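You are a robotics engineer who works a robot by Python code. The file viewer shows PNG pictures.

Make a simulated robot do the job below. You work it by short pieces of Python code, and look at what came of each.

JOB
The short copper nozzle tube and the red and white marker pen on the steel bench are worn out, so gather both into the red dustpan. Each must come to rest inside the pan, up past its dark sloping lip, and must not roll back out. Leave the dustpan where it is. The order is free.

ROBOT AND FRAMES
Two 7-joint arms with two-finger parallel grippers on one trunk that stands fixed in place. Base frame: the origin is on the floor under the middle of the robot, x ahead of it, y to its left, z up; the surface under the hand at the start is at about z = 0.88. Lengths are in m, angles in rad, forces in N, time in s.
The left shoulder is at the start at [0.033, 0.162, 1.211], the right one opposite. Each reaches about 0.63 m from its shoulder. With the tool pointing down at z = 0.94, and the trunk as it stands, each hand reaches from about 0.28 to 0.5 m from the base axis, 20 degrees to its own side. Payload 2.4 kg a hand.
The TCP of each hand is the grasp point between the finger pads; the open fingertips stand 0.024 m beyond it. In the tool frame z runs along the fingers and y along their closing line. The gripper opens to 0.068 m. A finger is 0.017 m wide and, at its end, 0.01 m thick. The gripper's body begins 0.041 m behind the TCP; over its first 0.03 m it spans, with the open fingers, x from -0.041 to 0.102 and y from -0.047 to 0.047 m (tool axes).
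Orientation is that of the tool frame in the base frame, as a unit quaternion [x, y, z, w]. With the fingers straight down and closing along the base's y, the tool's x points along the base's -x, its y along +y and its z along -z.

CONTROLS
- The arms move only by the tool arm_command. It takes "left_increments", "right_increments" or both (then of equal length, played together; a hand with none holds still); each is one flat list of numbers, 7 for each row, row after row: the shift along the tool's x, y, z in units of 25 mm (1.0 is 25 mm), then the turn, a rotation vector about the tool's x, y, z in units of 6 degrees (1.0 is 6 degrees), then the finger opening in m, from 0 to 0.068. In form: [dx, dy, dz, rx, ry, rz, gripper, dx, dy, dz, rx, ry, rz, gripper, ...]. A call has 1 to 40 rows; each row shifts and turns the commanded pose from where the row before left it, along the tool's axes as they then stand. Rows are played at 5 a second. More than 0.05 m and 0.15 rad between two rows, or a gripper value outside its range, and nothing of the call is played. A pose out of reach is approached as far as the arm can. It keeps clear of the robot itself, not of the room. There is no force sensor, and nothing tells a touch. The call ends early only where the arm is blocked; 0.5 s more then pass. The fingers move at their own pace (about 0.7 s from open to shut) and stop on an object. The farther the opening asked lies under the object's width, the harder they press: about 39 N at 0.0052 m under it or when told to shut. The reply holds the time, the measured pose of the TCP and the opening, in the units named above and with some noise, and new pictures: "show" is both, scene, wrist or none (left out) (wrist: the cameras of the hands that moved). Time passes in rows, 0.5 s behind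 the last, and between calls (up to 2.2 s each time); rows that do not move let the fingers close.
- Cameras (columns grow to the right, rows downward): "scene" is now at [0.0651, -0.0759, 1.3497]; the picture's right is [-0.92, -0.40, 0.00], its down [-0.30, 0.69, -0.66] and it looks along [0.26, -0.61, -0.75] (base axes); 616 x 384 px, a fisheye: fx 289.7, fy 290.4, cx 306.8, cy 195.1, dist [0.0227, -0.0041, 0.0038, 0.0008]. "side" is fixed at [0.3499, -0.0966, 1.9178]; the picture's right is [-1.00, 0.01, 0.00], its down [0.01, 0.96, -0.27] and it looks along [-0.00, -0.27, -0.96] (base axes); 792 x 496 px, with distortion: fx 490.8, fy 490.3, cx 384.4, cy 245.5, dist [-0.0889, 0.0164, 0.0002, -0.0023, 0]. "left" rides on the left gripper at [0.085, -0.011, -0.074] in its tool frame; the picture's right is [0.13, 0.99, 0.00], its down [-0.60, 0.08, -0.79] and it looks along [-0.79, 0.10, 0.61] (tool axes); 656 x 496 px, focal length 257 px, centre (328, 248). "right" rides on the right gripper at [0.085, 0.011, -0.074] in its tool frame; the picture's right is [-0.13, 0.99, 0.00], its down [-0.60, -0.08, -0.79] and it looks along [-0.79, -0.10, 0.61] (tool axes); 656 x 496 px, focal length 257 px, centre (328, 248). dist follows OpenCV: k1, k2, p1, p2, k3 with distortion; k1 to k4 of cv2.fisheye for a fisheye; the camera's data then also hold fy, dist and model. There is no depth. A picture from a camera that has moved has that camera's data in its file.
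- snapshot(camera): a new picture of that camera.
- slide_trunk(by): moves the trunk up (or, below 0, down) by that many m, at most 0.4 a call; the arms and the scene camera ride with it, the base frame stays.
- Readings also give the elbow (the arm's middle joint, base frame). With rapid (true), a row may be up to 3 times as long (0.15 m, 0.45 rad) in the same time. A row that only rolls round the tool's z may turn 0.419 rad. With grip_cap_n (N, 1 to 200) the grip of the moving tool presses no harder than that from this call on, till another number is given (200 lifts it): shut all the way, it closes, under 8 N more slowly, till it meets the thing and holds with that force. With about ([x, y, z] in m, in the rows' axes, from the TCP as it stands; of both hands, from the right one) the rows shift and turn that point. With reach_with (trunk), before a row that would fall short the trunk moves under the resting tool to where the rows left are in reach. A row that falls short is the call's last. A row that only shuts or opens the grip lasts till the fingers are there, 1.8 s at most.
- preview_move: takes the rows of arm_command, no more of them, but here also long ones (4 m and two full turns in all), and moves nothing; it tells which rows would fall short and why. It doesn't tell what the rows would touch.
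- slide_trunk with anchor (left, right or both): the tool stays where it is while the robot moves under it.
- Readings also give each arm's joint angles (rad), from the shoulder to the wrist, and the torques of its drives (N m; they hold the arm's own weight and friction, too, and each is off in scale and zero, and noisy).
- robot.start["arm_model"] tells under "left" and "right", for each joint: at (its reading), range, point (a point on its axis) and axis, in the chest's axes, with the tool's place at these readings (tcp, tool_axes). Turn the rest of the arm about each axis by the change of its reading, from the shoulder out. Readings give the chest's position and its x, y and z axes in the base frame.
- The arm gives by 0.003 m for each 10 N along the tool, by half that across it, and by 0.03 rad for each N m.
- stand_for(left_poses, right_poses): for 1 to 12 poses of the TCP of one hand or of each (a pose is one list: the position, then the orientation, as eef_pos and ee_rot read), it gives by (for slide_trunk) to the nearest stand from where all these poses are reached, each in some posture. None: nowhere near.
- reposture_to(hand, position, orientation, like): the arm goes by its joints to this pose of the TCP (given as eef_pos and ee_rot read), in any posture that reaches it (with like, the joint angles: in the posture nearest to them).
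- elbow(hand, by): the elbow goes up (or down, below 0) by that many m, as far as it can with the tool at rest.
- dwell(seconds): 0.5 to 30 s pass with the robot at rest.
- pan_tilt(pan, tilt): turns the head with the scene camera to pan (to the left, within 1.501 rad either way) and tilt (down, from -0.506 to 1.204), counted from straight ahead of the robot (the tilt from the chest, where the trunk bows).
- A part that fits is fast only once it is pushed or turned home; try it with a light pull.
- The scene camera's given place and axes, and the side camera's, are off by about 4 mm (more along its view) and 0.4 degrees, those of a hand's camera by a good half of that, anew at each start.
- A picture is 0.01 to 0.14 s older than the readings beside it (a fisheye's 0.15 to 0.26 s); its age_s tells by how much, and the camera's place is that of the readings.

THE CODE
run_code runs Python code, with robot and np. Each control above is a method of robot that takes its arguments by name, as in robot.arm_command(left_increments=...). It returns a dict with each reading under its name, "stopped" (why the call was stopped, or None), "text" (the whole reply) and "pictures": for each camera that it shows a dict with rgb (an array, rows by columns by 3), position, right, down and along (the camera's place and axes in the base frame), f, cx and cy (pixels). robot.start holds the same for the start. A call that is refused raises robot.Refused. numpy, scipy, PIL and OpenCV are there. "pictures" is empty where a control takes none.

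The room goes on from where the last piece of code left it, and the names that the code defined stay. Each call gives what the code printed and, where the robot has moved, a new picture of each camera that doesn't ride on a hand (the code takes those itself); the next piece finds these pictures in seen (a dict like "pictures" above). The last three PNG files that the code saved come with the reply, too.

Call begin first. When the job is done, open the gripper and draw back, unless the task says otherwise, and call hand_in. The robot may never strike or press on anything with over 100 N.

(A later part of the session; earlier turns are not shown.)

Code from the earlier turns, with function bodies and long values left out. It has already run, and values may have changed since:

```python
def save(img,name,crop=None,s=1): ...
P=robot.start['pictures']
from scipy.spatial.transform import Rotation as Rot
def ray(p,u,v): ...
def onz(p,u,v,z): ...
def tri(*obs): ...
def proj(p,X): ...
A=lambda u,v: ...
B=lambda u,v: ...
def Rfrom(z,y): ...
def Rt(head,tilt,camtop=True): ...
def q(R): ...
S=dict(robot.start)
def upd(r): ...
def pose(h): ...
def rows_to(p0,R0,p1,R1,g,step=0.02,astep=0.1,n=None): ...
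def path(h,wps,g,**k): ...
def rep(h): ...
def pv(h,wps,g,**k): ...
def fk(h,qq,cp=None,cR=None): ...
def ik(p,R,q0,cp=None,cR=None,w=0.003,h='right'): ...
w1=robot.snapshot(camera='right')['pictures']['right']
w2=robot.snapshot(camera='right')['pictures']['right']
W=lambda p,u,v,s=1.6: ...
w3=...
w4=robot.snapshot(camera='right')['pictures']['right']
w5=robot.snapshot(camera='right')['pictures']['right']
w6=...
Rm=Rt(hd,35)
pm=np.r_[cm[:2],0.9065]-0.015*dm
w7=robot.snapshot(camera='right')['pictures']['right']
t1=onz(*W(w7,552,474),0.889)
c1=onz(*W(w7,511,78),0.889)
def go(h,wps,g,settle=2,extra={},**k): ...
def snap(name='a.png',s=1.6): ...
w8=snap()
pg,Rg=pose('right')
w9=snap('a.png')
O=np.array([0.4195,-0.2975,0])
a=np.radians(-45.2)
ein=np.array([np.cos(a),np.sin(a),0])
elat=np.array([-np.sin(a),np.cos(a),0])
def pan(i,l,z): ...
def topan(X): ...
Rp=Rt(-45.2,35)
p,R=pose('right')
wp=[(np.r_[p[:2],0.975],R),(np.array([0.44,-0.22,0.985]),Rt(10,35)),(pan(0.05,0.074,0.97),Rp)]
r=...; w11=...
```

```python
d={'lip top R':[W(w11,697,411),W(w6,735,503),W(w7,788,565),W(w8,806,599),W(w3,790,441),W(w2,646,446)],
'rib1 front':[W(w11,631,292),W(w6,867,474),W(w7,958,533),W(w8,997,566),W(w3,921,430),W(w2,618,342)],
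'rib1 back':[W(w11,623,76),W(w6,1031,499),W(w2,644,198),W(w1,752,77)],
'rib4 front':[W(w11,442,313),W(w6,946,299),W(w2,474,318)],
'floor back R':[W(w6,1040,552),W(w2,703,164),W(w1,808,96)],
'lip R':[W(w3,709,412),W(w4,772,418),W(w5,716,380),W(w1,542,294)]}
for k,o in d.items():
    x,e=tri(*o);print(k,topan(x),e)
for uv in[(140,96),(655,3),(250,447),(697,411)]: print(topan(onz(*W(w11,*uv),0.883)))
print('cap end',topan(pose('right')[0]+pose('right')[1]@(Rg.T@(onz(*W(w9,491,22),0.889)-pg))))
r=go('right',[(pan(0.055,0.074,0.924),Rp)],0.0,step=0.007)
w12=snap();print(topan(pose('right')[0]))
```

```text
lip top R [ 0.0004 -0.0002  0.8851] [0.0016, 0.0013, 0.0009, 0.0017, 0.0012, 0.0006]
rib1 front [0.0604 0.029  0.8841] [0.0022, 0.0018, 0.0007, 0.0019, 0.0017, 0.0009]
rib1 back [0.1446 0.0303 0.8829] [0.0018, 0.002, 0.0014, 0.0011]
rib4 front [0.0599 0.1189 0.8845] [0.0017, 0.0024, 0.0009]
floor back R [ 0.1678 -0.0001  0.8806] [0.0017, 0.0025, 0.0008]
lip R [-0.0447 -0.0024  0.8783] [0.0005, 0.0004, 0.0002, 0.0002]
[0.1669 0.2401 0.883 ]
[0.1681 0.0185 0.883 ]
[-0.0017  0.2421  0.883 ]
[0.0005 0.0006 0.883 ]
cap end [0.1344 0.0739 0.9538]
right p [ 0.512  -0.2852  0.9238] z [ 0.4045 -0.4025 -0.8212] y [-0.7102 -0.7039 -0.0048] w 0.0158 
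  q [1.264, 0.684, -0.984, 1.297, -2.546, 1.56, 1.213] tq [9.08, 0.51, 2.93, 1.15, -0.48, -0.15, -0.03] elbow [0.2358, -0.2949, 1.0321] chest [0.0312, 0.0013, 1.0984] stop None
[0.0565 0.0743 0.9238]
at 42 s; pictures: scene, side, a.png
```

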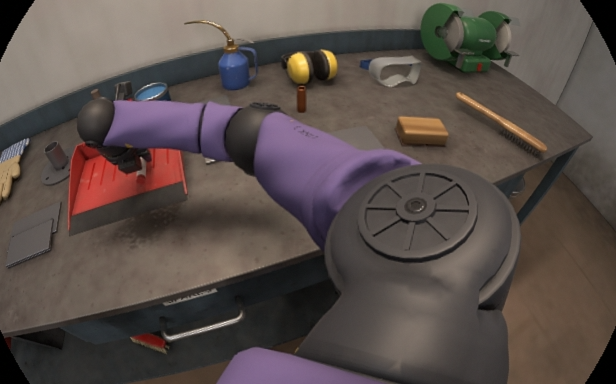

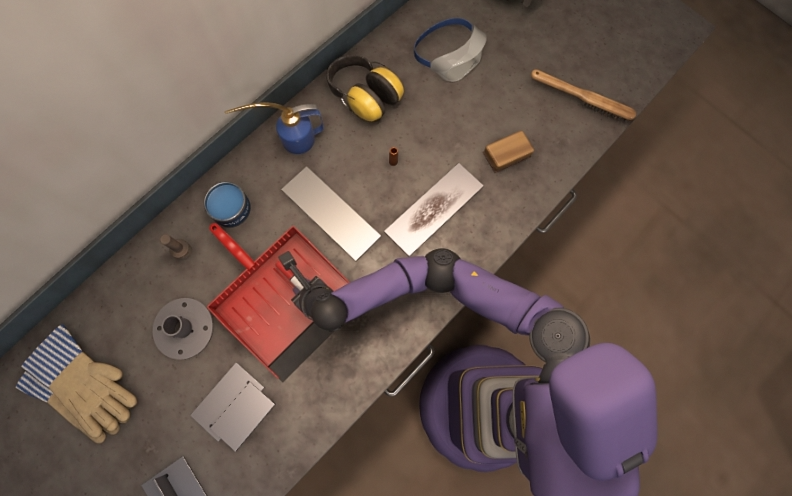

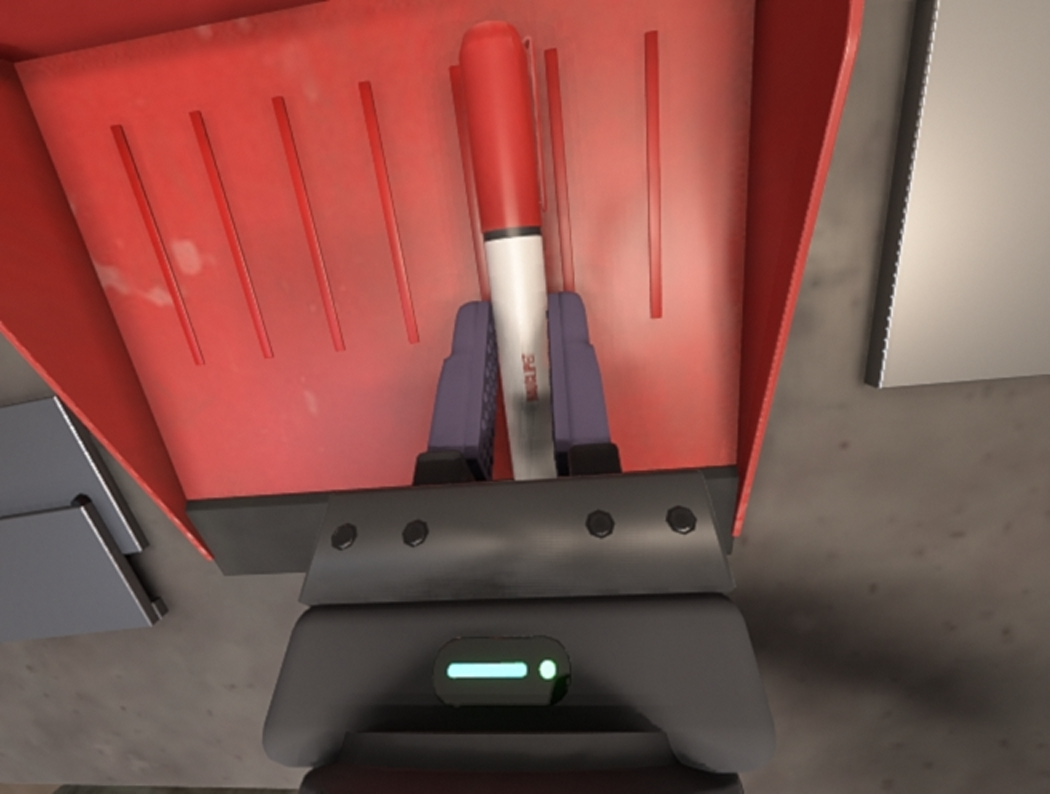

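```python
r=go('right',[(pan(0.070,0.074,0.918),Rp)],0.0,step=0.004)
r=go('right',[(pan(0.071,0.074,0.9118),Rp)],0.0,step=0.002)
w13=snap();print(topan(pose('right')[0]))
```

```text
right p [ 0.5225 -0.2954  0.9186] z [ 0.3987 -0.4129 -0.8188] y [-0.7094 -0.7047  0.01  ] w 0.0158 
  q [1.283, 0.653, -0.997, 1.183, -2.557, 1.499, 1.162] tq [8.54, 1.16, 2.99, 1.32, -0.43, -0.11, -0.01] elbow [0.2395, -0.2888, 1.0325] chest [0.0314, 0.0013, 1.0984] stop None
right p [ 0.5218 -0.2954  0.9106] z [ 0.4103 -0.4004 -0.8194] y [-0.704  -0.7102 -0.0055] w 0.0158 
  q [1.258, 0.661, -0.993, 1.189, -2.557, 1.47, 1.171] tq [9.23, 0.62, 2.86, 1.17, -0.42, -0.25, -0.06] elbow [0.2373, -0.2902, 1.0288] chest [0.0313, 0.0013, 1.0984] stop None
[0.0706 0.0741 0.9106]
at 45 s; pictures: scene, side, a.png
```

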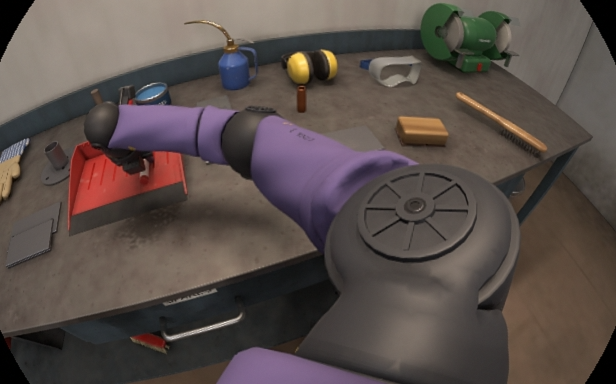

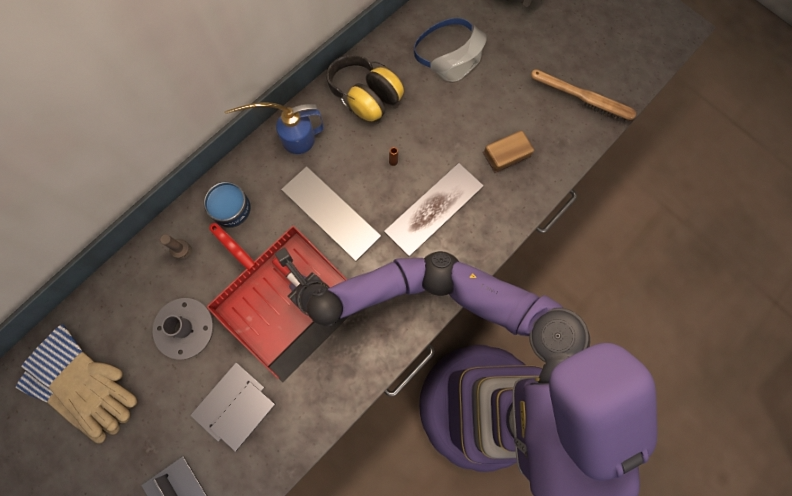

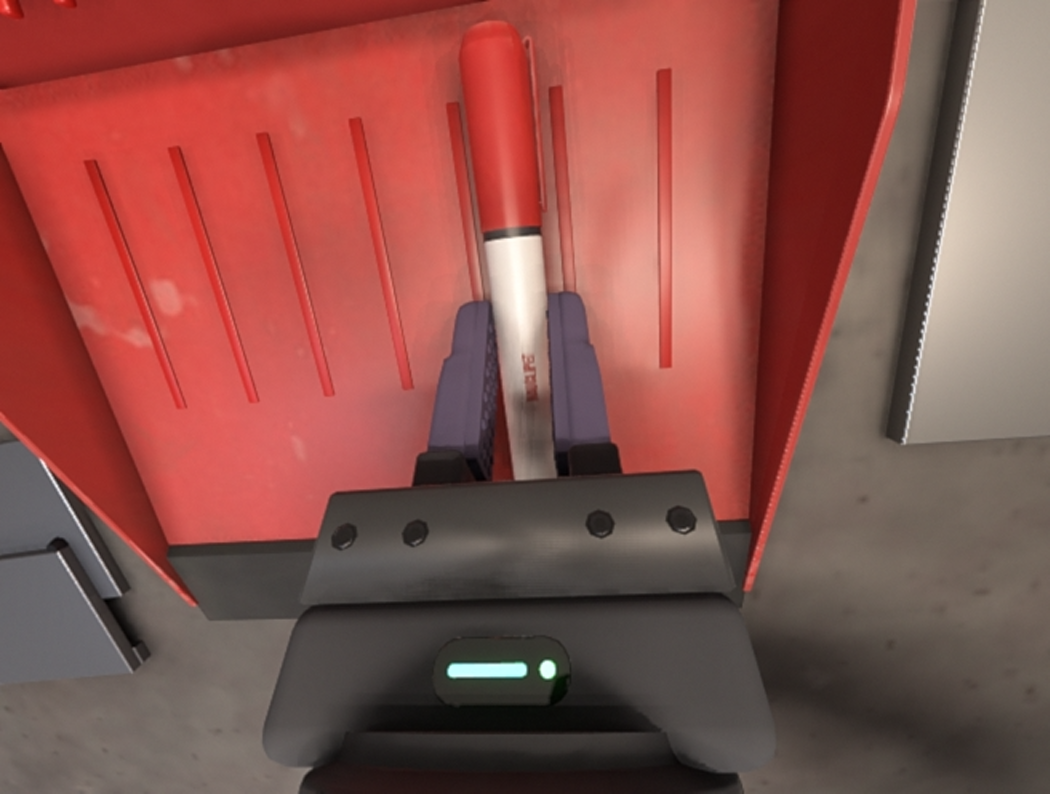

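```python
r=upd(robot.arm_command(right_increments=sum([[0,0,0,0,0,0,g] for g in(0.02,0.02,0.02,0.024,0.028,0.03,0.03)],[])));rep('right')
w14=snap('a.png')
p,R=pose('right')
r=go('right',[(p+[0,0,0.03],R)],0.03,step=0.006,settle=0)
r=go('right',[(pan(0.05,0.074,1.0),Rp)],0.03,step=0.015)
w15=snap('b.png')
```

```text
right p [ 0.5219 -0.2953  0.9106] z [ 0.4094 -0.4014 -0.8193] y [-0.707  -0.7071 -0.0069] w 0.0296 
  q [1.258, 0.661, -0.993, 1.19, -2.557, 1.468, 1.173] tq [8.8, 1.0, 2.79, 1.25, -0.42, -0.19, -0.05] elbow [0.2373, -0.2902, 1.0288] chest [0.0313, 0.0013, 1.0984] stop None
right p [ 0.5213 -0.2951  0.9437] z [ 0.4094 -0.4014 -0.8193] y [-0.707  -0.7071 -0.0069] w 0.0296 
  q [1.321, 0.675, -0.976, 1.22, -2.529, 1.546, 1.141] tq [8.94, 0.79, 2.86, 0.99, -0.44, -0.26, -0.06] elbow [0.2413, -0.2955, 1.0379] chest [0.0312, 0.0013, 1.0984] stop None
right p [ 0.5069 -0.2792  0.9986] z [ 0.401  -0.4068 -0.8208] y [-0.7103 -0.7039  0.0018] w 0.0296 
  q [1.466, 0.7, -1.028, 1.339, -2.436, 1.724, 1.183] tq [9.28, 0.64, 3.28, 1.15, -0.33, -0.09, -0.08] elbow [0.2428, -0.2985, 1.0678] chest [0.032, 0.0008, 1.0985] stop None
at 51 s; pictures: scene, side, a.png, b.png
```

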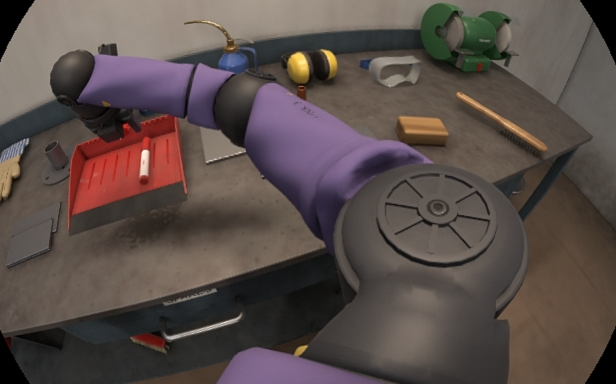

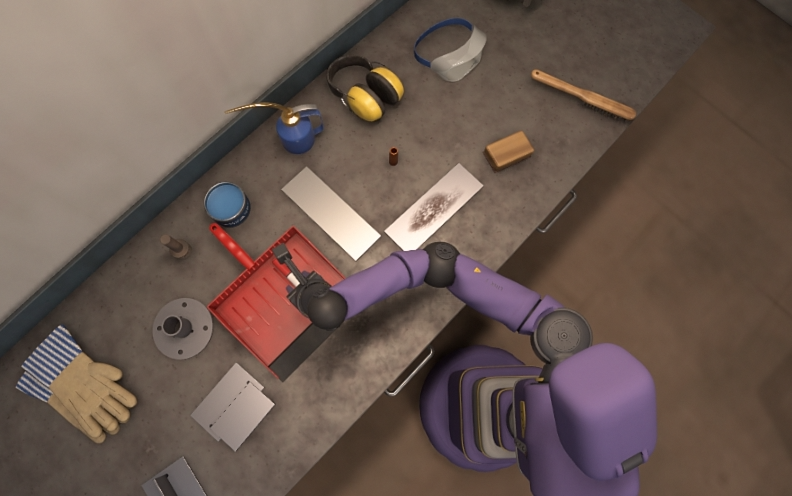

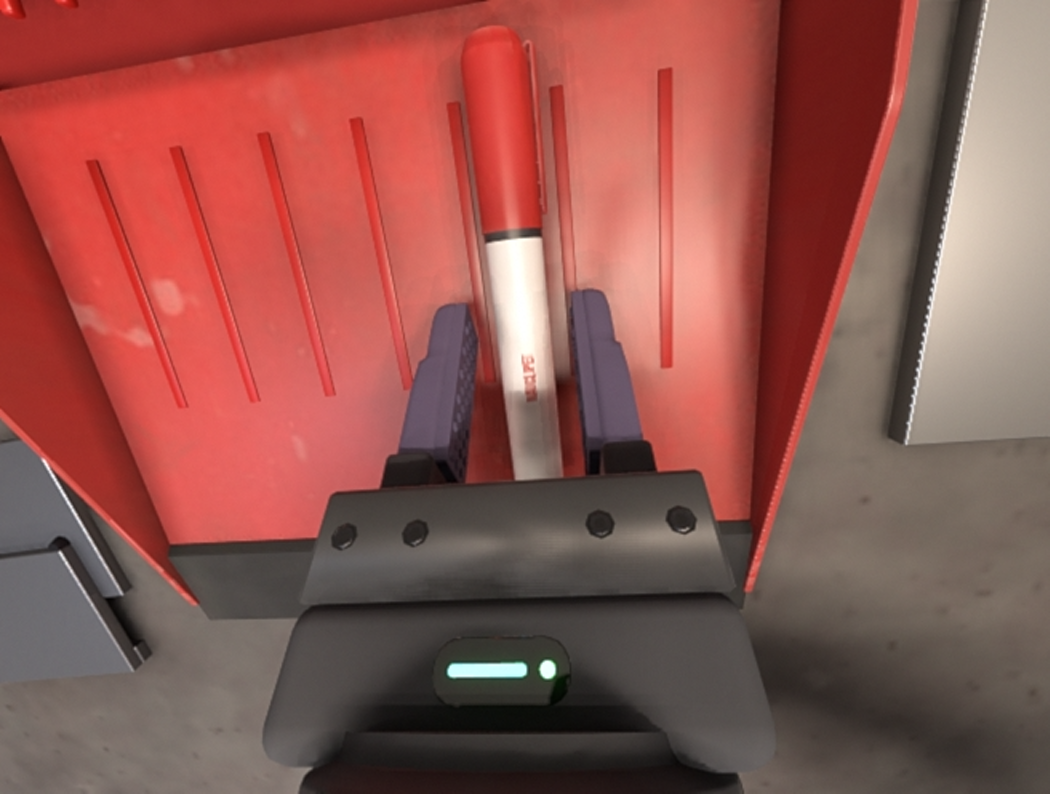

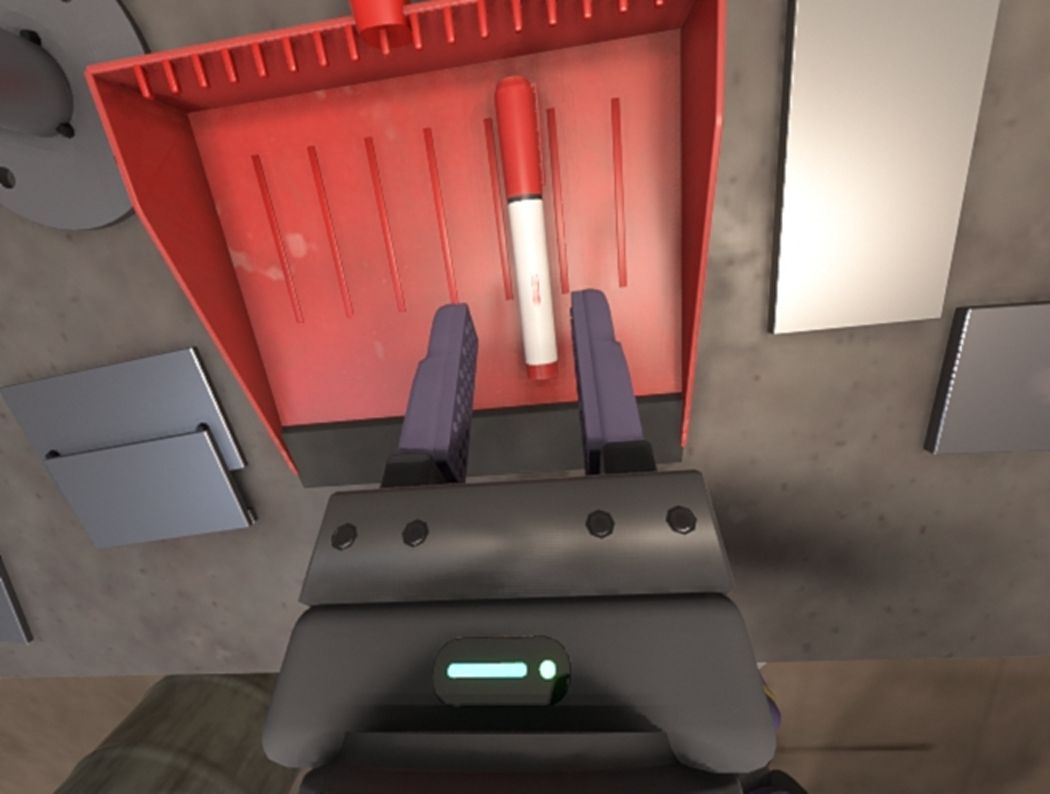

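```python
tube=np.array([0.3225,-0.586,0.0])
def dv(h): return np.array([np.cos(np.radians(h)),np.sin(np.radians(h)),0])
def roll(R,deg): return R@Rot.from_rotvec([0,0,np.radians(deg)]).as_matrix()
ht=-55
seq=[('mid',[0.41,-0.42,1.02],Rt(-50,48)),('tube_hi',tube-0.05*dv(ht)+[0,0,0.99],Rt(ht,60)),('pre',tube-0.05*dv(ht)+[0,0,0.925],Rt(ht,60)),('tube',tube-0.016*dv(ht)+[0,0,0.921],Rt(ht,60)),('up',tube-0.016*dv(ht)+[0,0,1.0],Rt(ht,60)),
('mid',[0.41,-0.42,1.05],Rt(-45,45)),('r1',[0.41,-0.42,1.05],roll(Rt(-45,45),90)),('r2',[0.41,-0.42,1.05],roll(Rt(-45,45),180)),('pan_hi',pan(0.06,0.134,0.99),Rt(-45,30,False)),('pan',pan(0.065,0.134,0.91),Rt(-45,30,False))]
for sg in(1,-1):
    q0=np.array(S['right_joint angles']);print()
    for n,p,R in seq:
        if n=='r1': R=roll(Rt(-45,45),90*sg)
        q0,e,el=ik(np.array(p),R,q0);print(n,q0.round(2),round(e,4),el)
for sg in(1,-1):
    wp=[(np.array(p),roll(Rt(-45,45),90*sg) if n=='r1' else R) for n,p,R in seq]
    pv('right',wp,0.05,step=0.08,astep=0.4)
```

```text

mid [ 1.33  1.35 -1.02  1.78 -2.4   1.5   1.22] 0.0001 [ 0.122  -0.3869  1.0851]
tube_hi [ 1.3   1.91 -1.42  1.87 -2.59  0.9   1.45] 0.0001 [-0.0027 -0.3926  1.1222]
pre [ 1.26  1.82 -1.64  1.8  -2.86  0.82  1.76] 0.0001 [ 0.016  -0.3968  1.1099]
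tube [ 1.26  1.72 -1.62  1.58 -2.79  0.71  1.68] 0.0 [ 0.0385 -0.399   1.1005]
up [ 1.33  1.81 -1.37  1.66 -2.5   0.84  1.29] 0.0001 [ 0.0185 -0.3968  1.1141]
mid [ 1.63  1.37 -1.23  1.73 -2.24  1.5   1.07] 0.0001 [ 0.1201 -0.3877  1.1032]
r1 [ 1.53  1.36 -1.11  1.73 -2.25  1.52  2.62] 0.0001 [ 0.1215 -0.3873  1.0987]
r2 [ 0.86  0.6   0.55  1.73 -2.86  1.85  3.  ] 0.075 [ 0.1935 -0.305   0.9748]
pan_hi [ 1.73  0.31 -0.09  0.03 -2.86  1.15  3.  ] 0.1358 [ 0.2739 -0.2301  1.1341]
pan [ 1.51  0.32  0.07  0.03 -2.86  0.91  3.  ] 0.1272 [ 0.2751 -0.2348  1.0854]

mid [ 1.33  1.35 -1.02  1.78 -2.4   1.5   1.22] 0.0001 [ 0.122  -0.3869  1.0851]
tube_hi [ 1.3   1.91 -1.42  1.87 -2.59  0.9   1.45] 0.0001 [-0.0027 -0.3926  1.1222]
pre [ 1.26  1.82 -1.64  1.8  -2.86  0.82  1.76] 0.0001 [ 0.016  -0.3968  1.1099]
tube [ 1.26  1.72 -1.62  1.58 -2.79  0.71  1.68] 0.0 [ 0.0385 -0.399   1.1005]
up [ 1.33  1.81 -1.37  1.66 -2.5   0.84  1.29] 0.0001 [ 0.0185 -0.3968  1.1141]
mid [ 1.63  1.37 -1.23  1.73 -2.24  1.5   1.07] 0.0001 [ 0.1201 -0.3877  1.1032]
r1 [ 1.72  1.37 -1.33  1.73 -2.22  1.48 -0.49] 0.0001 [ 0.119  -0.3879  1.1069]
r2 [ 1.8   1.38 -1.42  1.73 -2.21  1.47 -2.05] 0.0001 [ 0.1181 -0.3881  1.1102]
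pan_hi [ 1.71  0.37 -1.42  0.65 -2.13  1.43 -2.08] 0.0004 [ 0.2792 -0.2211  1.1096]
pan [ 1.55  0.32 -1.44  0.53 -2.16  1.24 -2.06] 0.0 [ 0.2807 -0.2101  1.0709]
right hand would fall short: row 19, 20, 21, 22, 23, 24, 25 (row 19: joint 5, 7 at its end (1 is at the shoulder); short by 0.001 m and 0.262 rad; another posture of the arm reaches the last pose; with reach_with the robot looks for a place from which the rows are in reach)
every row is in reach
at 51 s; pictures: scene, side
```

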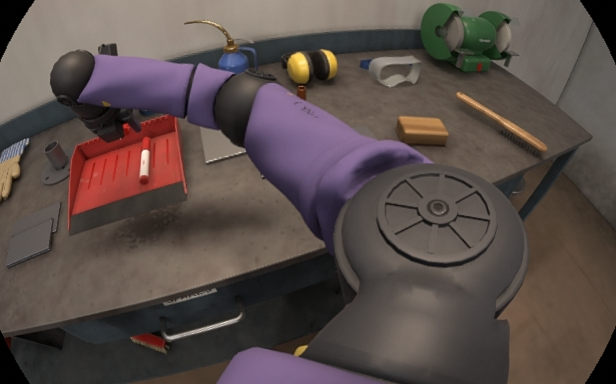

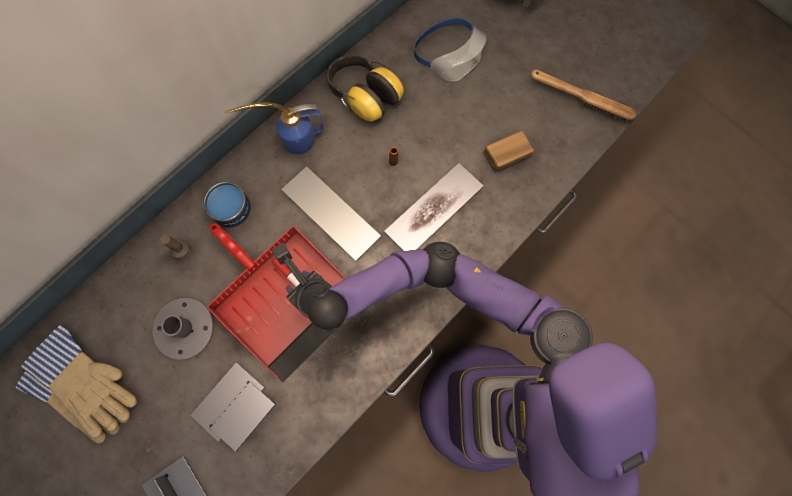

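```python
ht=-45
wp=[(np.array([0.41,-0.42,1.02]),Rt(-45,48)),(tube-0.05*dv(ht)+[0,0,0.99],Rt(ht,60))]
r=pv('right',wp+[(tube-0.05*dv(ht)+[0,0,0.925],Rt(ht,60)),(tube-0.016*dv(ht)+[0,0,0.921],Rt(ht,60))],0.06)
if 'every row is in reach' in r['text']:
    r=go('right',wp,0.06,step=0.02)
    w16=snap()
```

```text
every row is in reach
right p [ 0.2864 -0.5538  0.9876] z [ 0.6148 -0.6107 -0.499 ] y [-0.7046 -0.7096  0.0004] w 0.0597 
  q [1.107, 2.023, -1.351, 1.847, -2.566, 0.572, 1.417] tq [1.57, 3.56, 3.92, -0.93, -0.38, -0.09, -0.03] elbow [-0.0194, -0.39, 1.1455] chest [0.0288, -0.0007, 1.0981] stop None
at 56 s; pictures: scene, side, a.png
```

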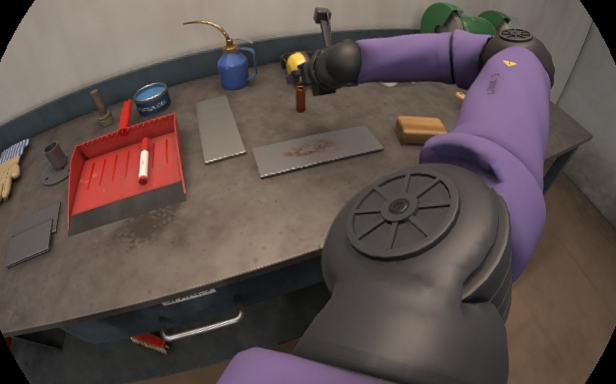

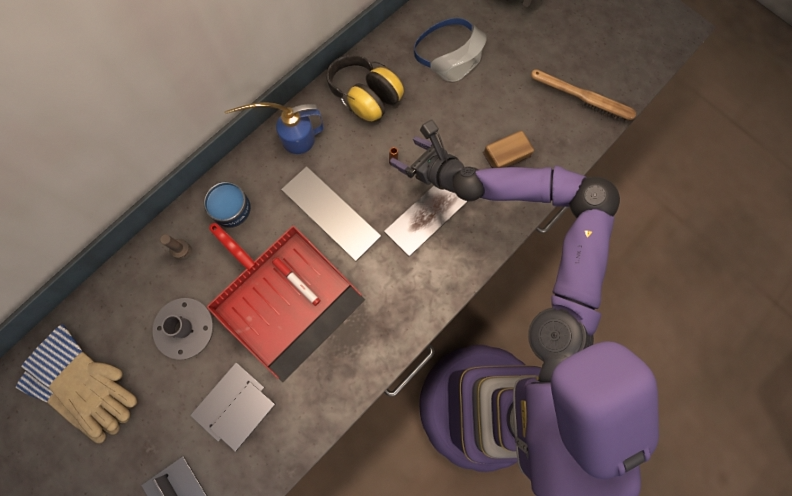

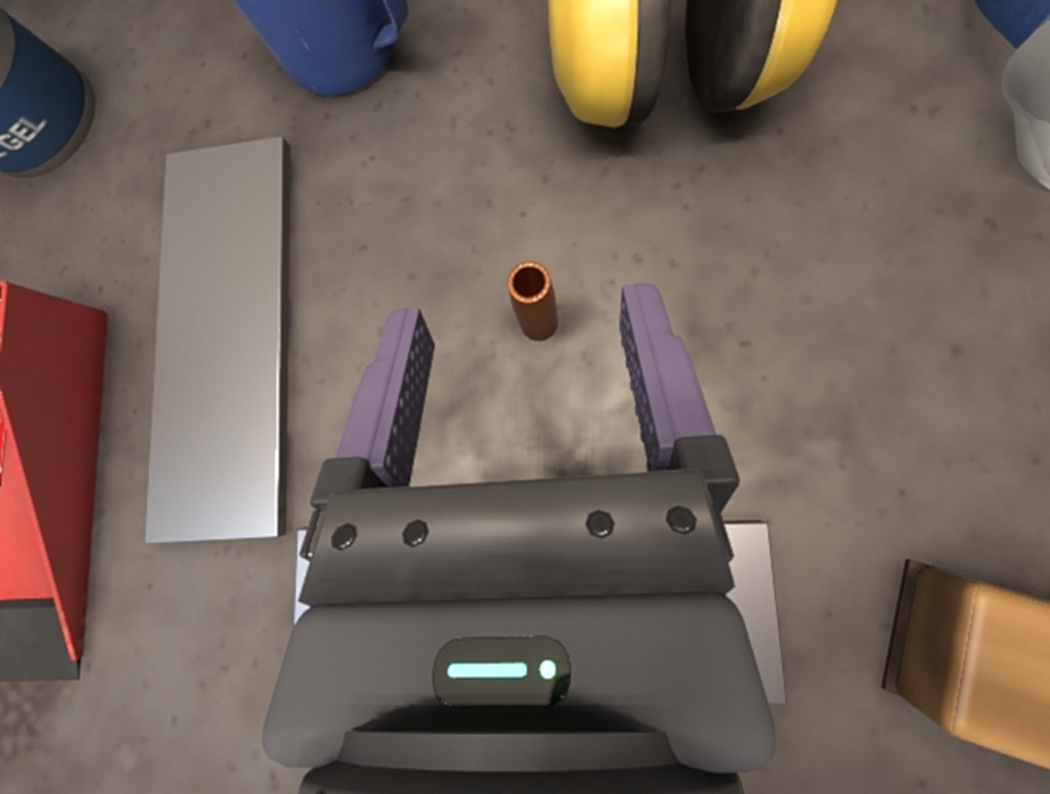

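```python
x,e=tri(W(w16,530,282),W(w1,987,472),(P['right'],101,125));print(x,e)
print(onz(*W(w16,530,282),0.936),onz(*W(w16,540,323),0.879),np.linalg.norm(onz(*W(w16,509,283),0.936)-onz(*W(w16,551,281),0.936)))
tube=np.r_[onz(*W(w16,530,282),0.936)[:2],0]
Rtb=Rt(ht,60)
r=go('right',[(tube-0.052*dv(ht)+[0,0,0.928],Rtb)],0.06,step=0.008)
w17=snap()
```

```text
[ 0.3222 -0.5882  0.9365] [0.0015, 0.002, 0.003]
[ 0.3209 -0.5876  0.936 ] [ 0.3211 -0.5878  0.879 ] 0.01759985147382483
right p [ 0.2848 -0.5479  0.9284] z [ 0.6148 -0.6107 -0.499 ] y [-0.7046 -0.7096  0.0004] w 0.0597 
  q [1.426, 1.929, -1.777, 1.808, -2.883, 0.585, 1.611] tq [0.97, 2.03, 3.94, -0.24, -0.29, 0.02, -0.08] elbow [-0.0151, -0.3962, 1.1123] chest [0.0293, -0.0003, 1.1021] stop None
at 58 s; pictures: scene, side, a.png
```

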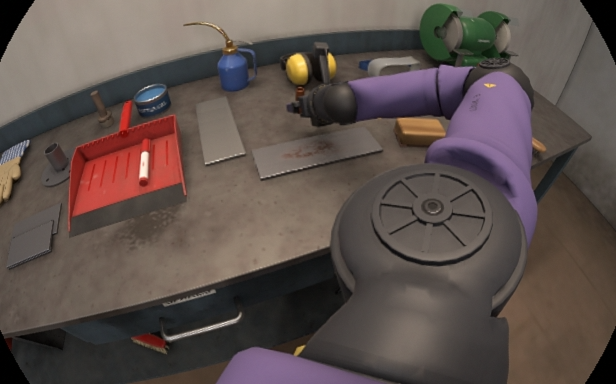

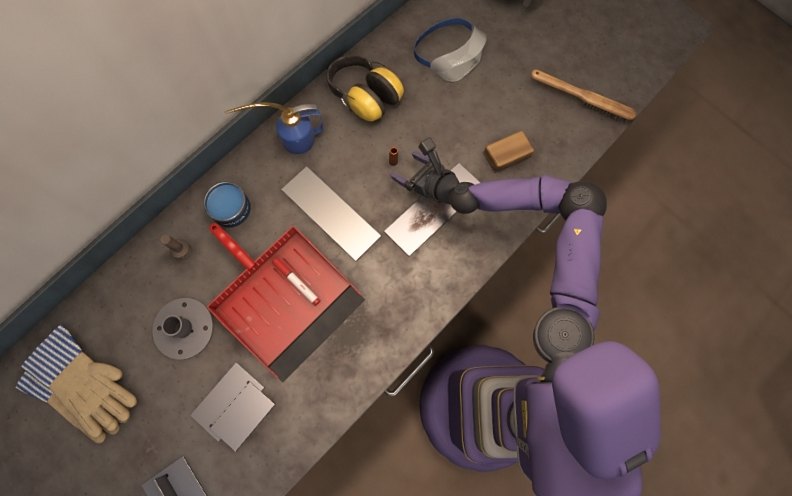

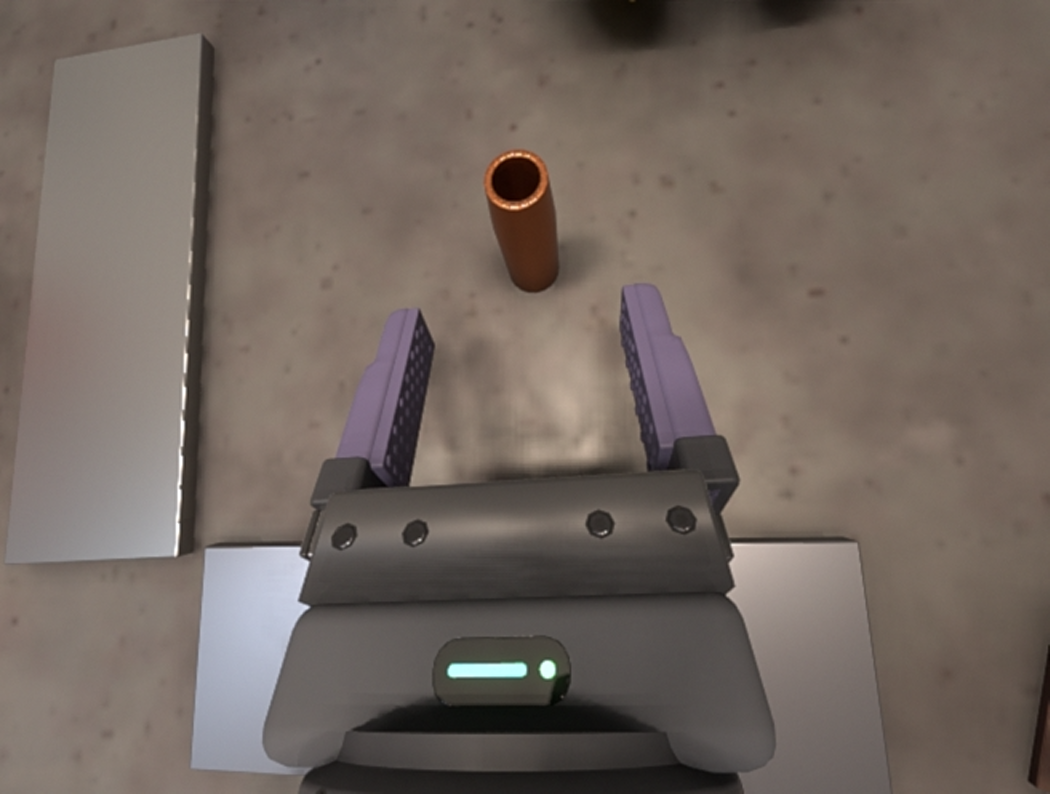

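```python
print(tri(W(w16,530,282),W(w17,517,180),W(w1,987,472)))
t2=onz(*W(w17,517,180),0.936);print(t2,onz(*W(w17,535,268),0.879),np.linalg.norm(onz(*W(w17,511,268),0.879)-onz(*W(w17,559,266),0.879)))
tube=np.r_[t2[:2],0]
pt=tube-0.016*dv(ht)+[0,0,0.921]
r=go('right',[(pt,Rtb)],0.06,step=0.005)
w18=snap();print(pt)
```

```text
(array([ 0.3222, -0.5876,  0.9343]), [0.0008, 0.0008, 0.0001])
[ 0.3218 -0.5863  0.936 ] [ 0.3223 -0.5868  0.879 ] 0.019852625096905736
right p [ 0.3098 -0.5756  0.9222] z [ 0.6087 -0.616  -0.5   ] y [-0.7107 -0.7034  0.0014] w 0.0597 
  q [1.412, 1.791, -1.765, 1.573, -2.81, 0.494, 1.566] tq [1.99, 1.44, 3.55, -0.86, -0.34, -0.08, -0.03] elbow [0.0172, -0.4006, 1.1028] chest [0.0294, -0.0004, 1.1021] stop None
[ 0.3105 -0.575   0.921 ]
at 60 s; pictures: scene, side, a.png
```

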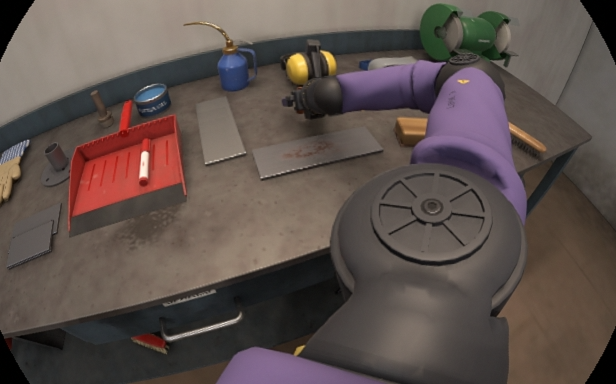

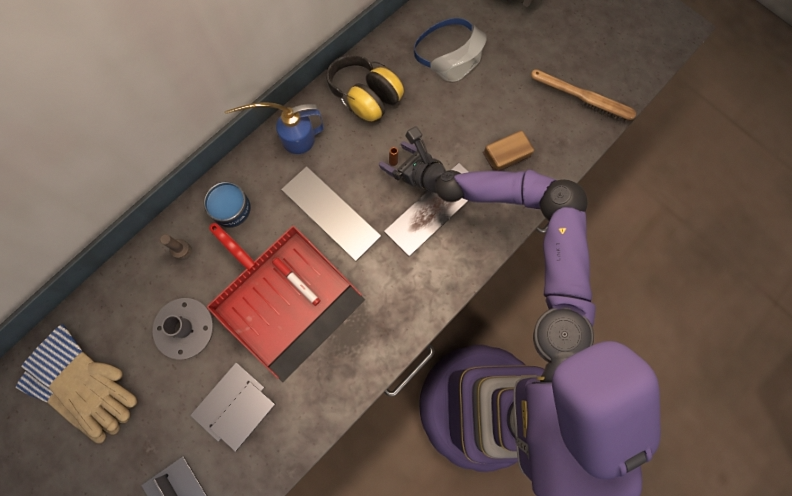

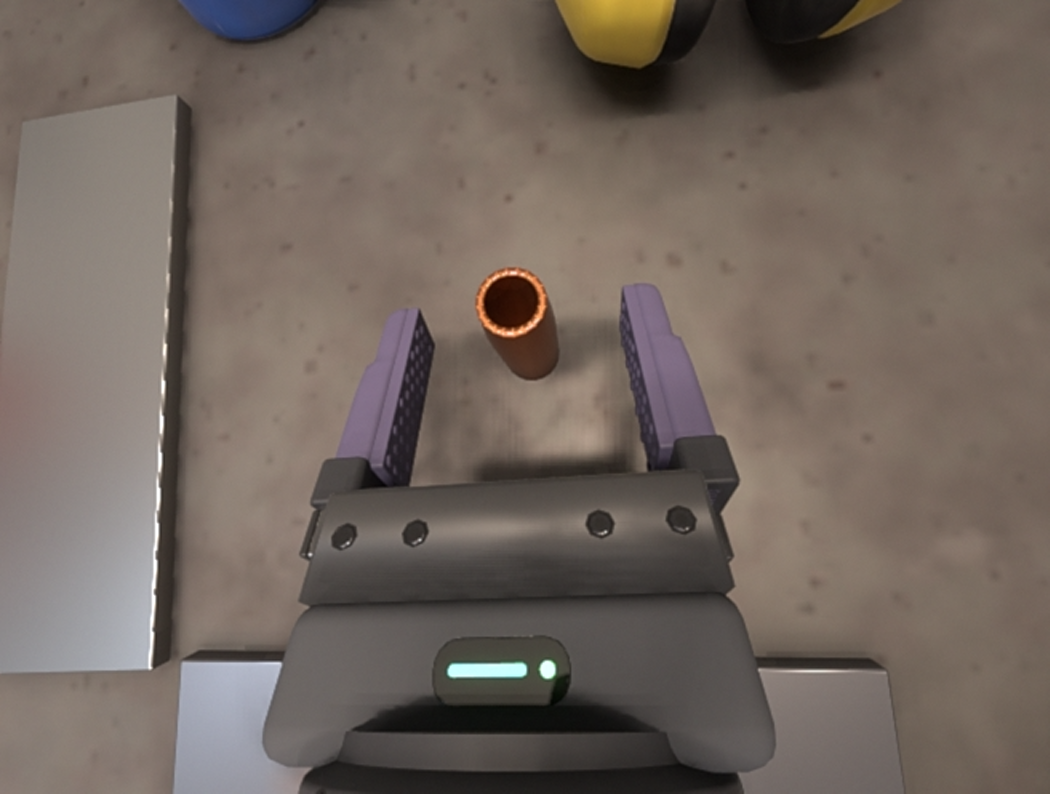

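```python
p,R=pose('right')
top=onz(*W(w18,512,302),0.9355);bot=onz(*W(w18,535,355),0.879);print(top,bot)
print('ahead of TCP',(top-p)@dv(ht),(bot-p)@dv(ht),'side',(top-p)@R[:,1],(bot-p)@R[:,1])
for uv,y in(((417,309),-.0299),((434,344),-.0299),((622,288),.0299),((619,325),.0299)):
    o,d=ray(*W(w18,*uv));o=R.T@(o-p);d=R.T@d
    print(o+d*(0.024-o[2])/d[2])
save(w18['rgb'],'a.png',(230,140,430,300),5)
```

```text
[ 0.3216 -0.5869  0.9355] [ 0.3208 -0.5871  0.879 ]
ahead of TCP 0.016332617314296183 0.01591564850496435 side -0.00041266941144309287 0.00022637621401172596
[ 0.0074 -0.0318  0.024 ]
[-0.0078 -0.0313  0.024 ]
[0.0072 0.0294 0.024 ]
[-0.0072  0.0292  0.024 ]
at 60 s; pictures: a.png
```

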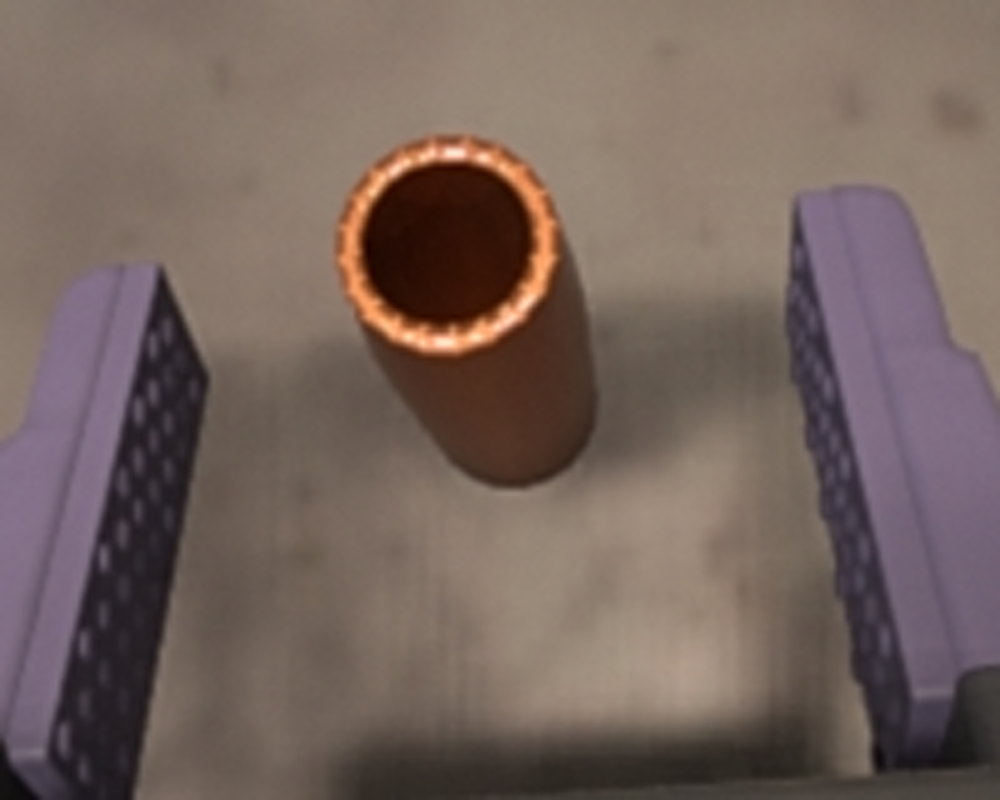

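```python
r=go('right',[(p+0.0007*dv(ht)+[0,0,-0.003],R)],0.03,step=0.0015,settle=3)
r=upd(robot.arm_command(right_increments=[0,0,0,0,0,0,0.0]*4,grip_cap_n=20));rep('right')
pg,Rg=pose('right');w19=snap('a.png')
if 0.014<S['right_width']<0.023:
    r=go('right',[(pg+[0,0,0.04],Rg)],0.0,step=0.006)
    w20=snap('b.png')
```

```text
right p [ 0.311  -0.5771  0.9194] z [ 0.608  -0.6128 -0.5049] y [-0.712  -0.7022 -0.0051] w 0.0297 
  q [1.41, 1.78, -1.77, 1.56, -2.808, 0.485, 1.574] tq [2.13, 2.15, 3.74, -0.76, -0.31, -0.01, -0.05] elbow [0.0196, -0.4025, 1.098] chest [0.0294, -0.0004, 1.1021] stop None
right p [ 0.3118 -0.5772  0.9195] z [ 0.6105 -0.6127 -0.5019] y [-0.709  -0.7052 -0.0014] w 0.0196 
  q [1.41, 1.782, -1.772, 1.566, -2.817, 0.49, 1.58] tq [2.47, 1.68, 3.76, -0.68, -0.36, 0.01, -0.05] elbow [0.0196, -0.4025, 1.098] chest [0.0295, -0.0005, 1.1021] stop None
right p [ 0.3108 -0.5779  0.9586] z [ 0.6105 -0.6127 -0.5019] y [-0.709  -0.7052 -0.0014] w 0.0196 
  q [1.367, 1.845, -1.587, 1.621, -2.578, 0.545, 1.312] tq [2.54, 1.84, 3.98, -0.8, -0.42, -0.17, 0.0] elbow [0.0066, -0.3984, 1.1089] chest [0.0294, -0.0005, 1.1021] stop None
at 66 s; pictures: scene, side, a.png, b.png
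```

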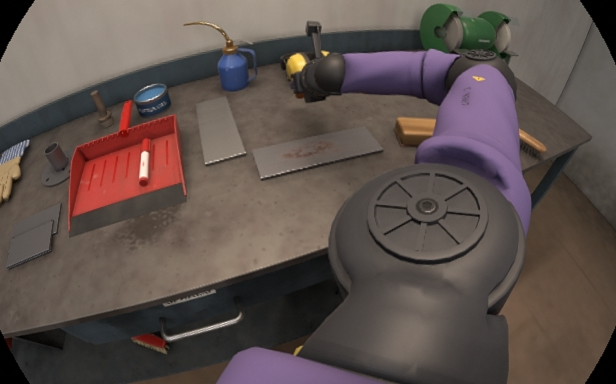

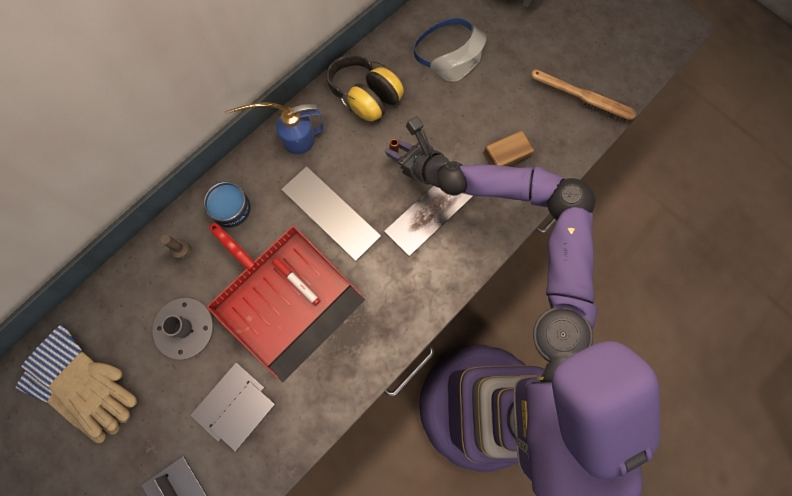

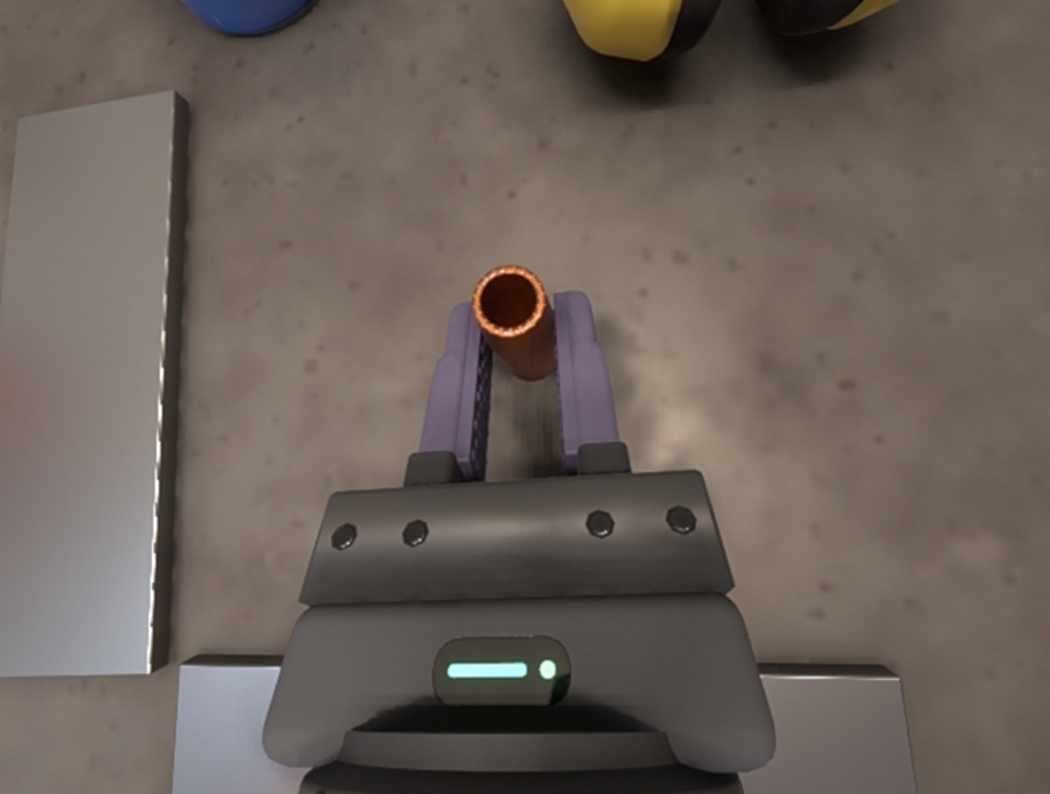

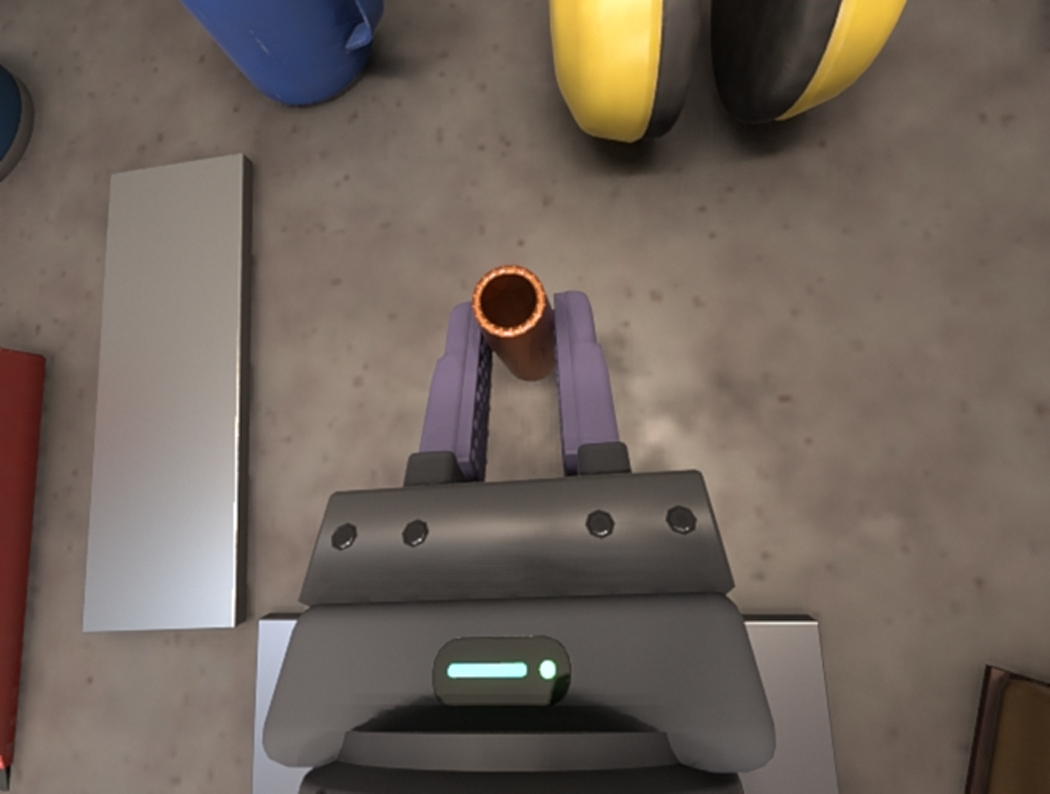

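```python
top_t=Rg.T@(onz(*W(w19,510,301),0.9355)-pg);bot_t=Rg.T@(onz(*W(w19,535,356),0.879)-pg);print(top_t,bot_t)
p,R=pose('right')
pmid=np.array([0.41,-0.42,1.05])
wp=[(np.r_[p[:2],1.01],R),(pmid,Rt(-45,45))]
r=go('right',wp,0.0,step=0.015)
wp=[(pmid,roll(Rt(-45,45),-90)),(pmid,roll(Rt(-45,45),-180))]
r=pv('right',wp+[(pan(0.06,0.134,0.99),Rt(-45.2,30,False)),(pan(0.07,0.134,0.908),Rt(-45.2,30,False))],0.0,step=0.08,astep=0.4)
if 'every row is in reach' in r['text']:
    r=go('right',wp,0.0,astep=0.12)
    w21=snap()
```

```text
[ 0.0208 -0.001   0.0041] [-0.0284 -0.0001  0.0317]
right p [ 0.4104 -0.4201  1.0519] z [ 0.5012 -0.5003 -0.706 ] y [-0.711  -0.7032 -0.0064] w 0.0196 
  q [1.466, 1.354, -1.031, 1.751, -2.271, 1.539, 1.065] tq [5.1, 1.26, 3.73, -0.06, -0.55, -0.38, -0.06] elbow [0.1209, -0.3912, 1.0995] chest [0.0297, 0.0003, 1.101] stop None
every row is in reach
right p [ 0.4098 -0.4186  1.0482] z [ 0.4977 -0.4999 -0.7088] y [ 0.7068  0.7074 -0.0026] w 0.0195 
  q [1.607, 1.368, -1.208, 1.756, -2.241, 1.515, -2.056] tq [5.15, -0.04, 3.87, -0.13, -0.5, -0.26, -0.01] elbow [0.1176, -0.3899, 1.1052] chest [0.0297, 0.0003, 1.101] stop None
at 76 s; pictures: scene, side, a.png
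```

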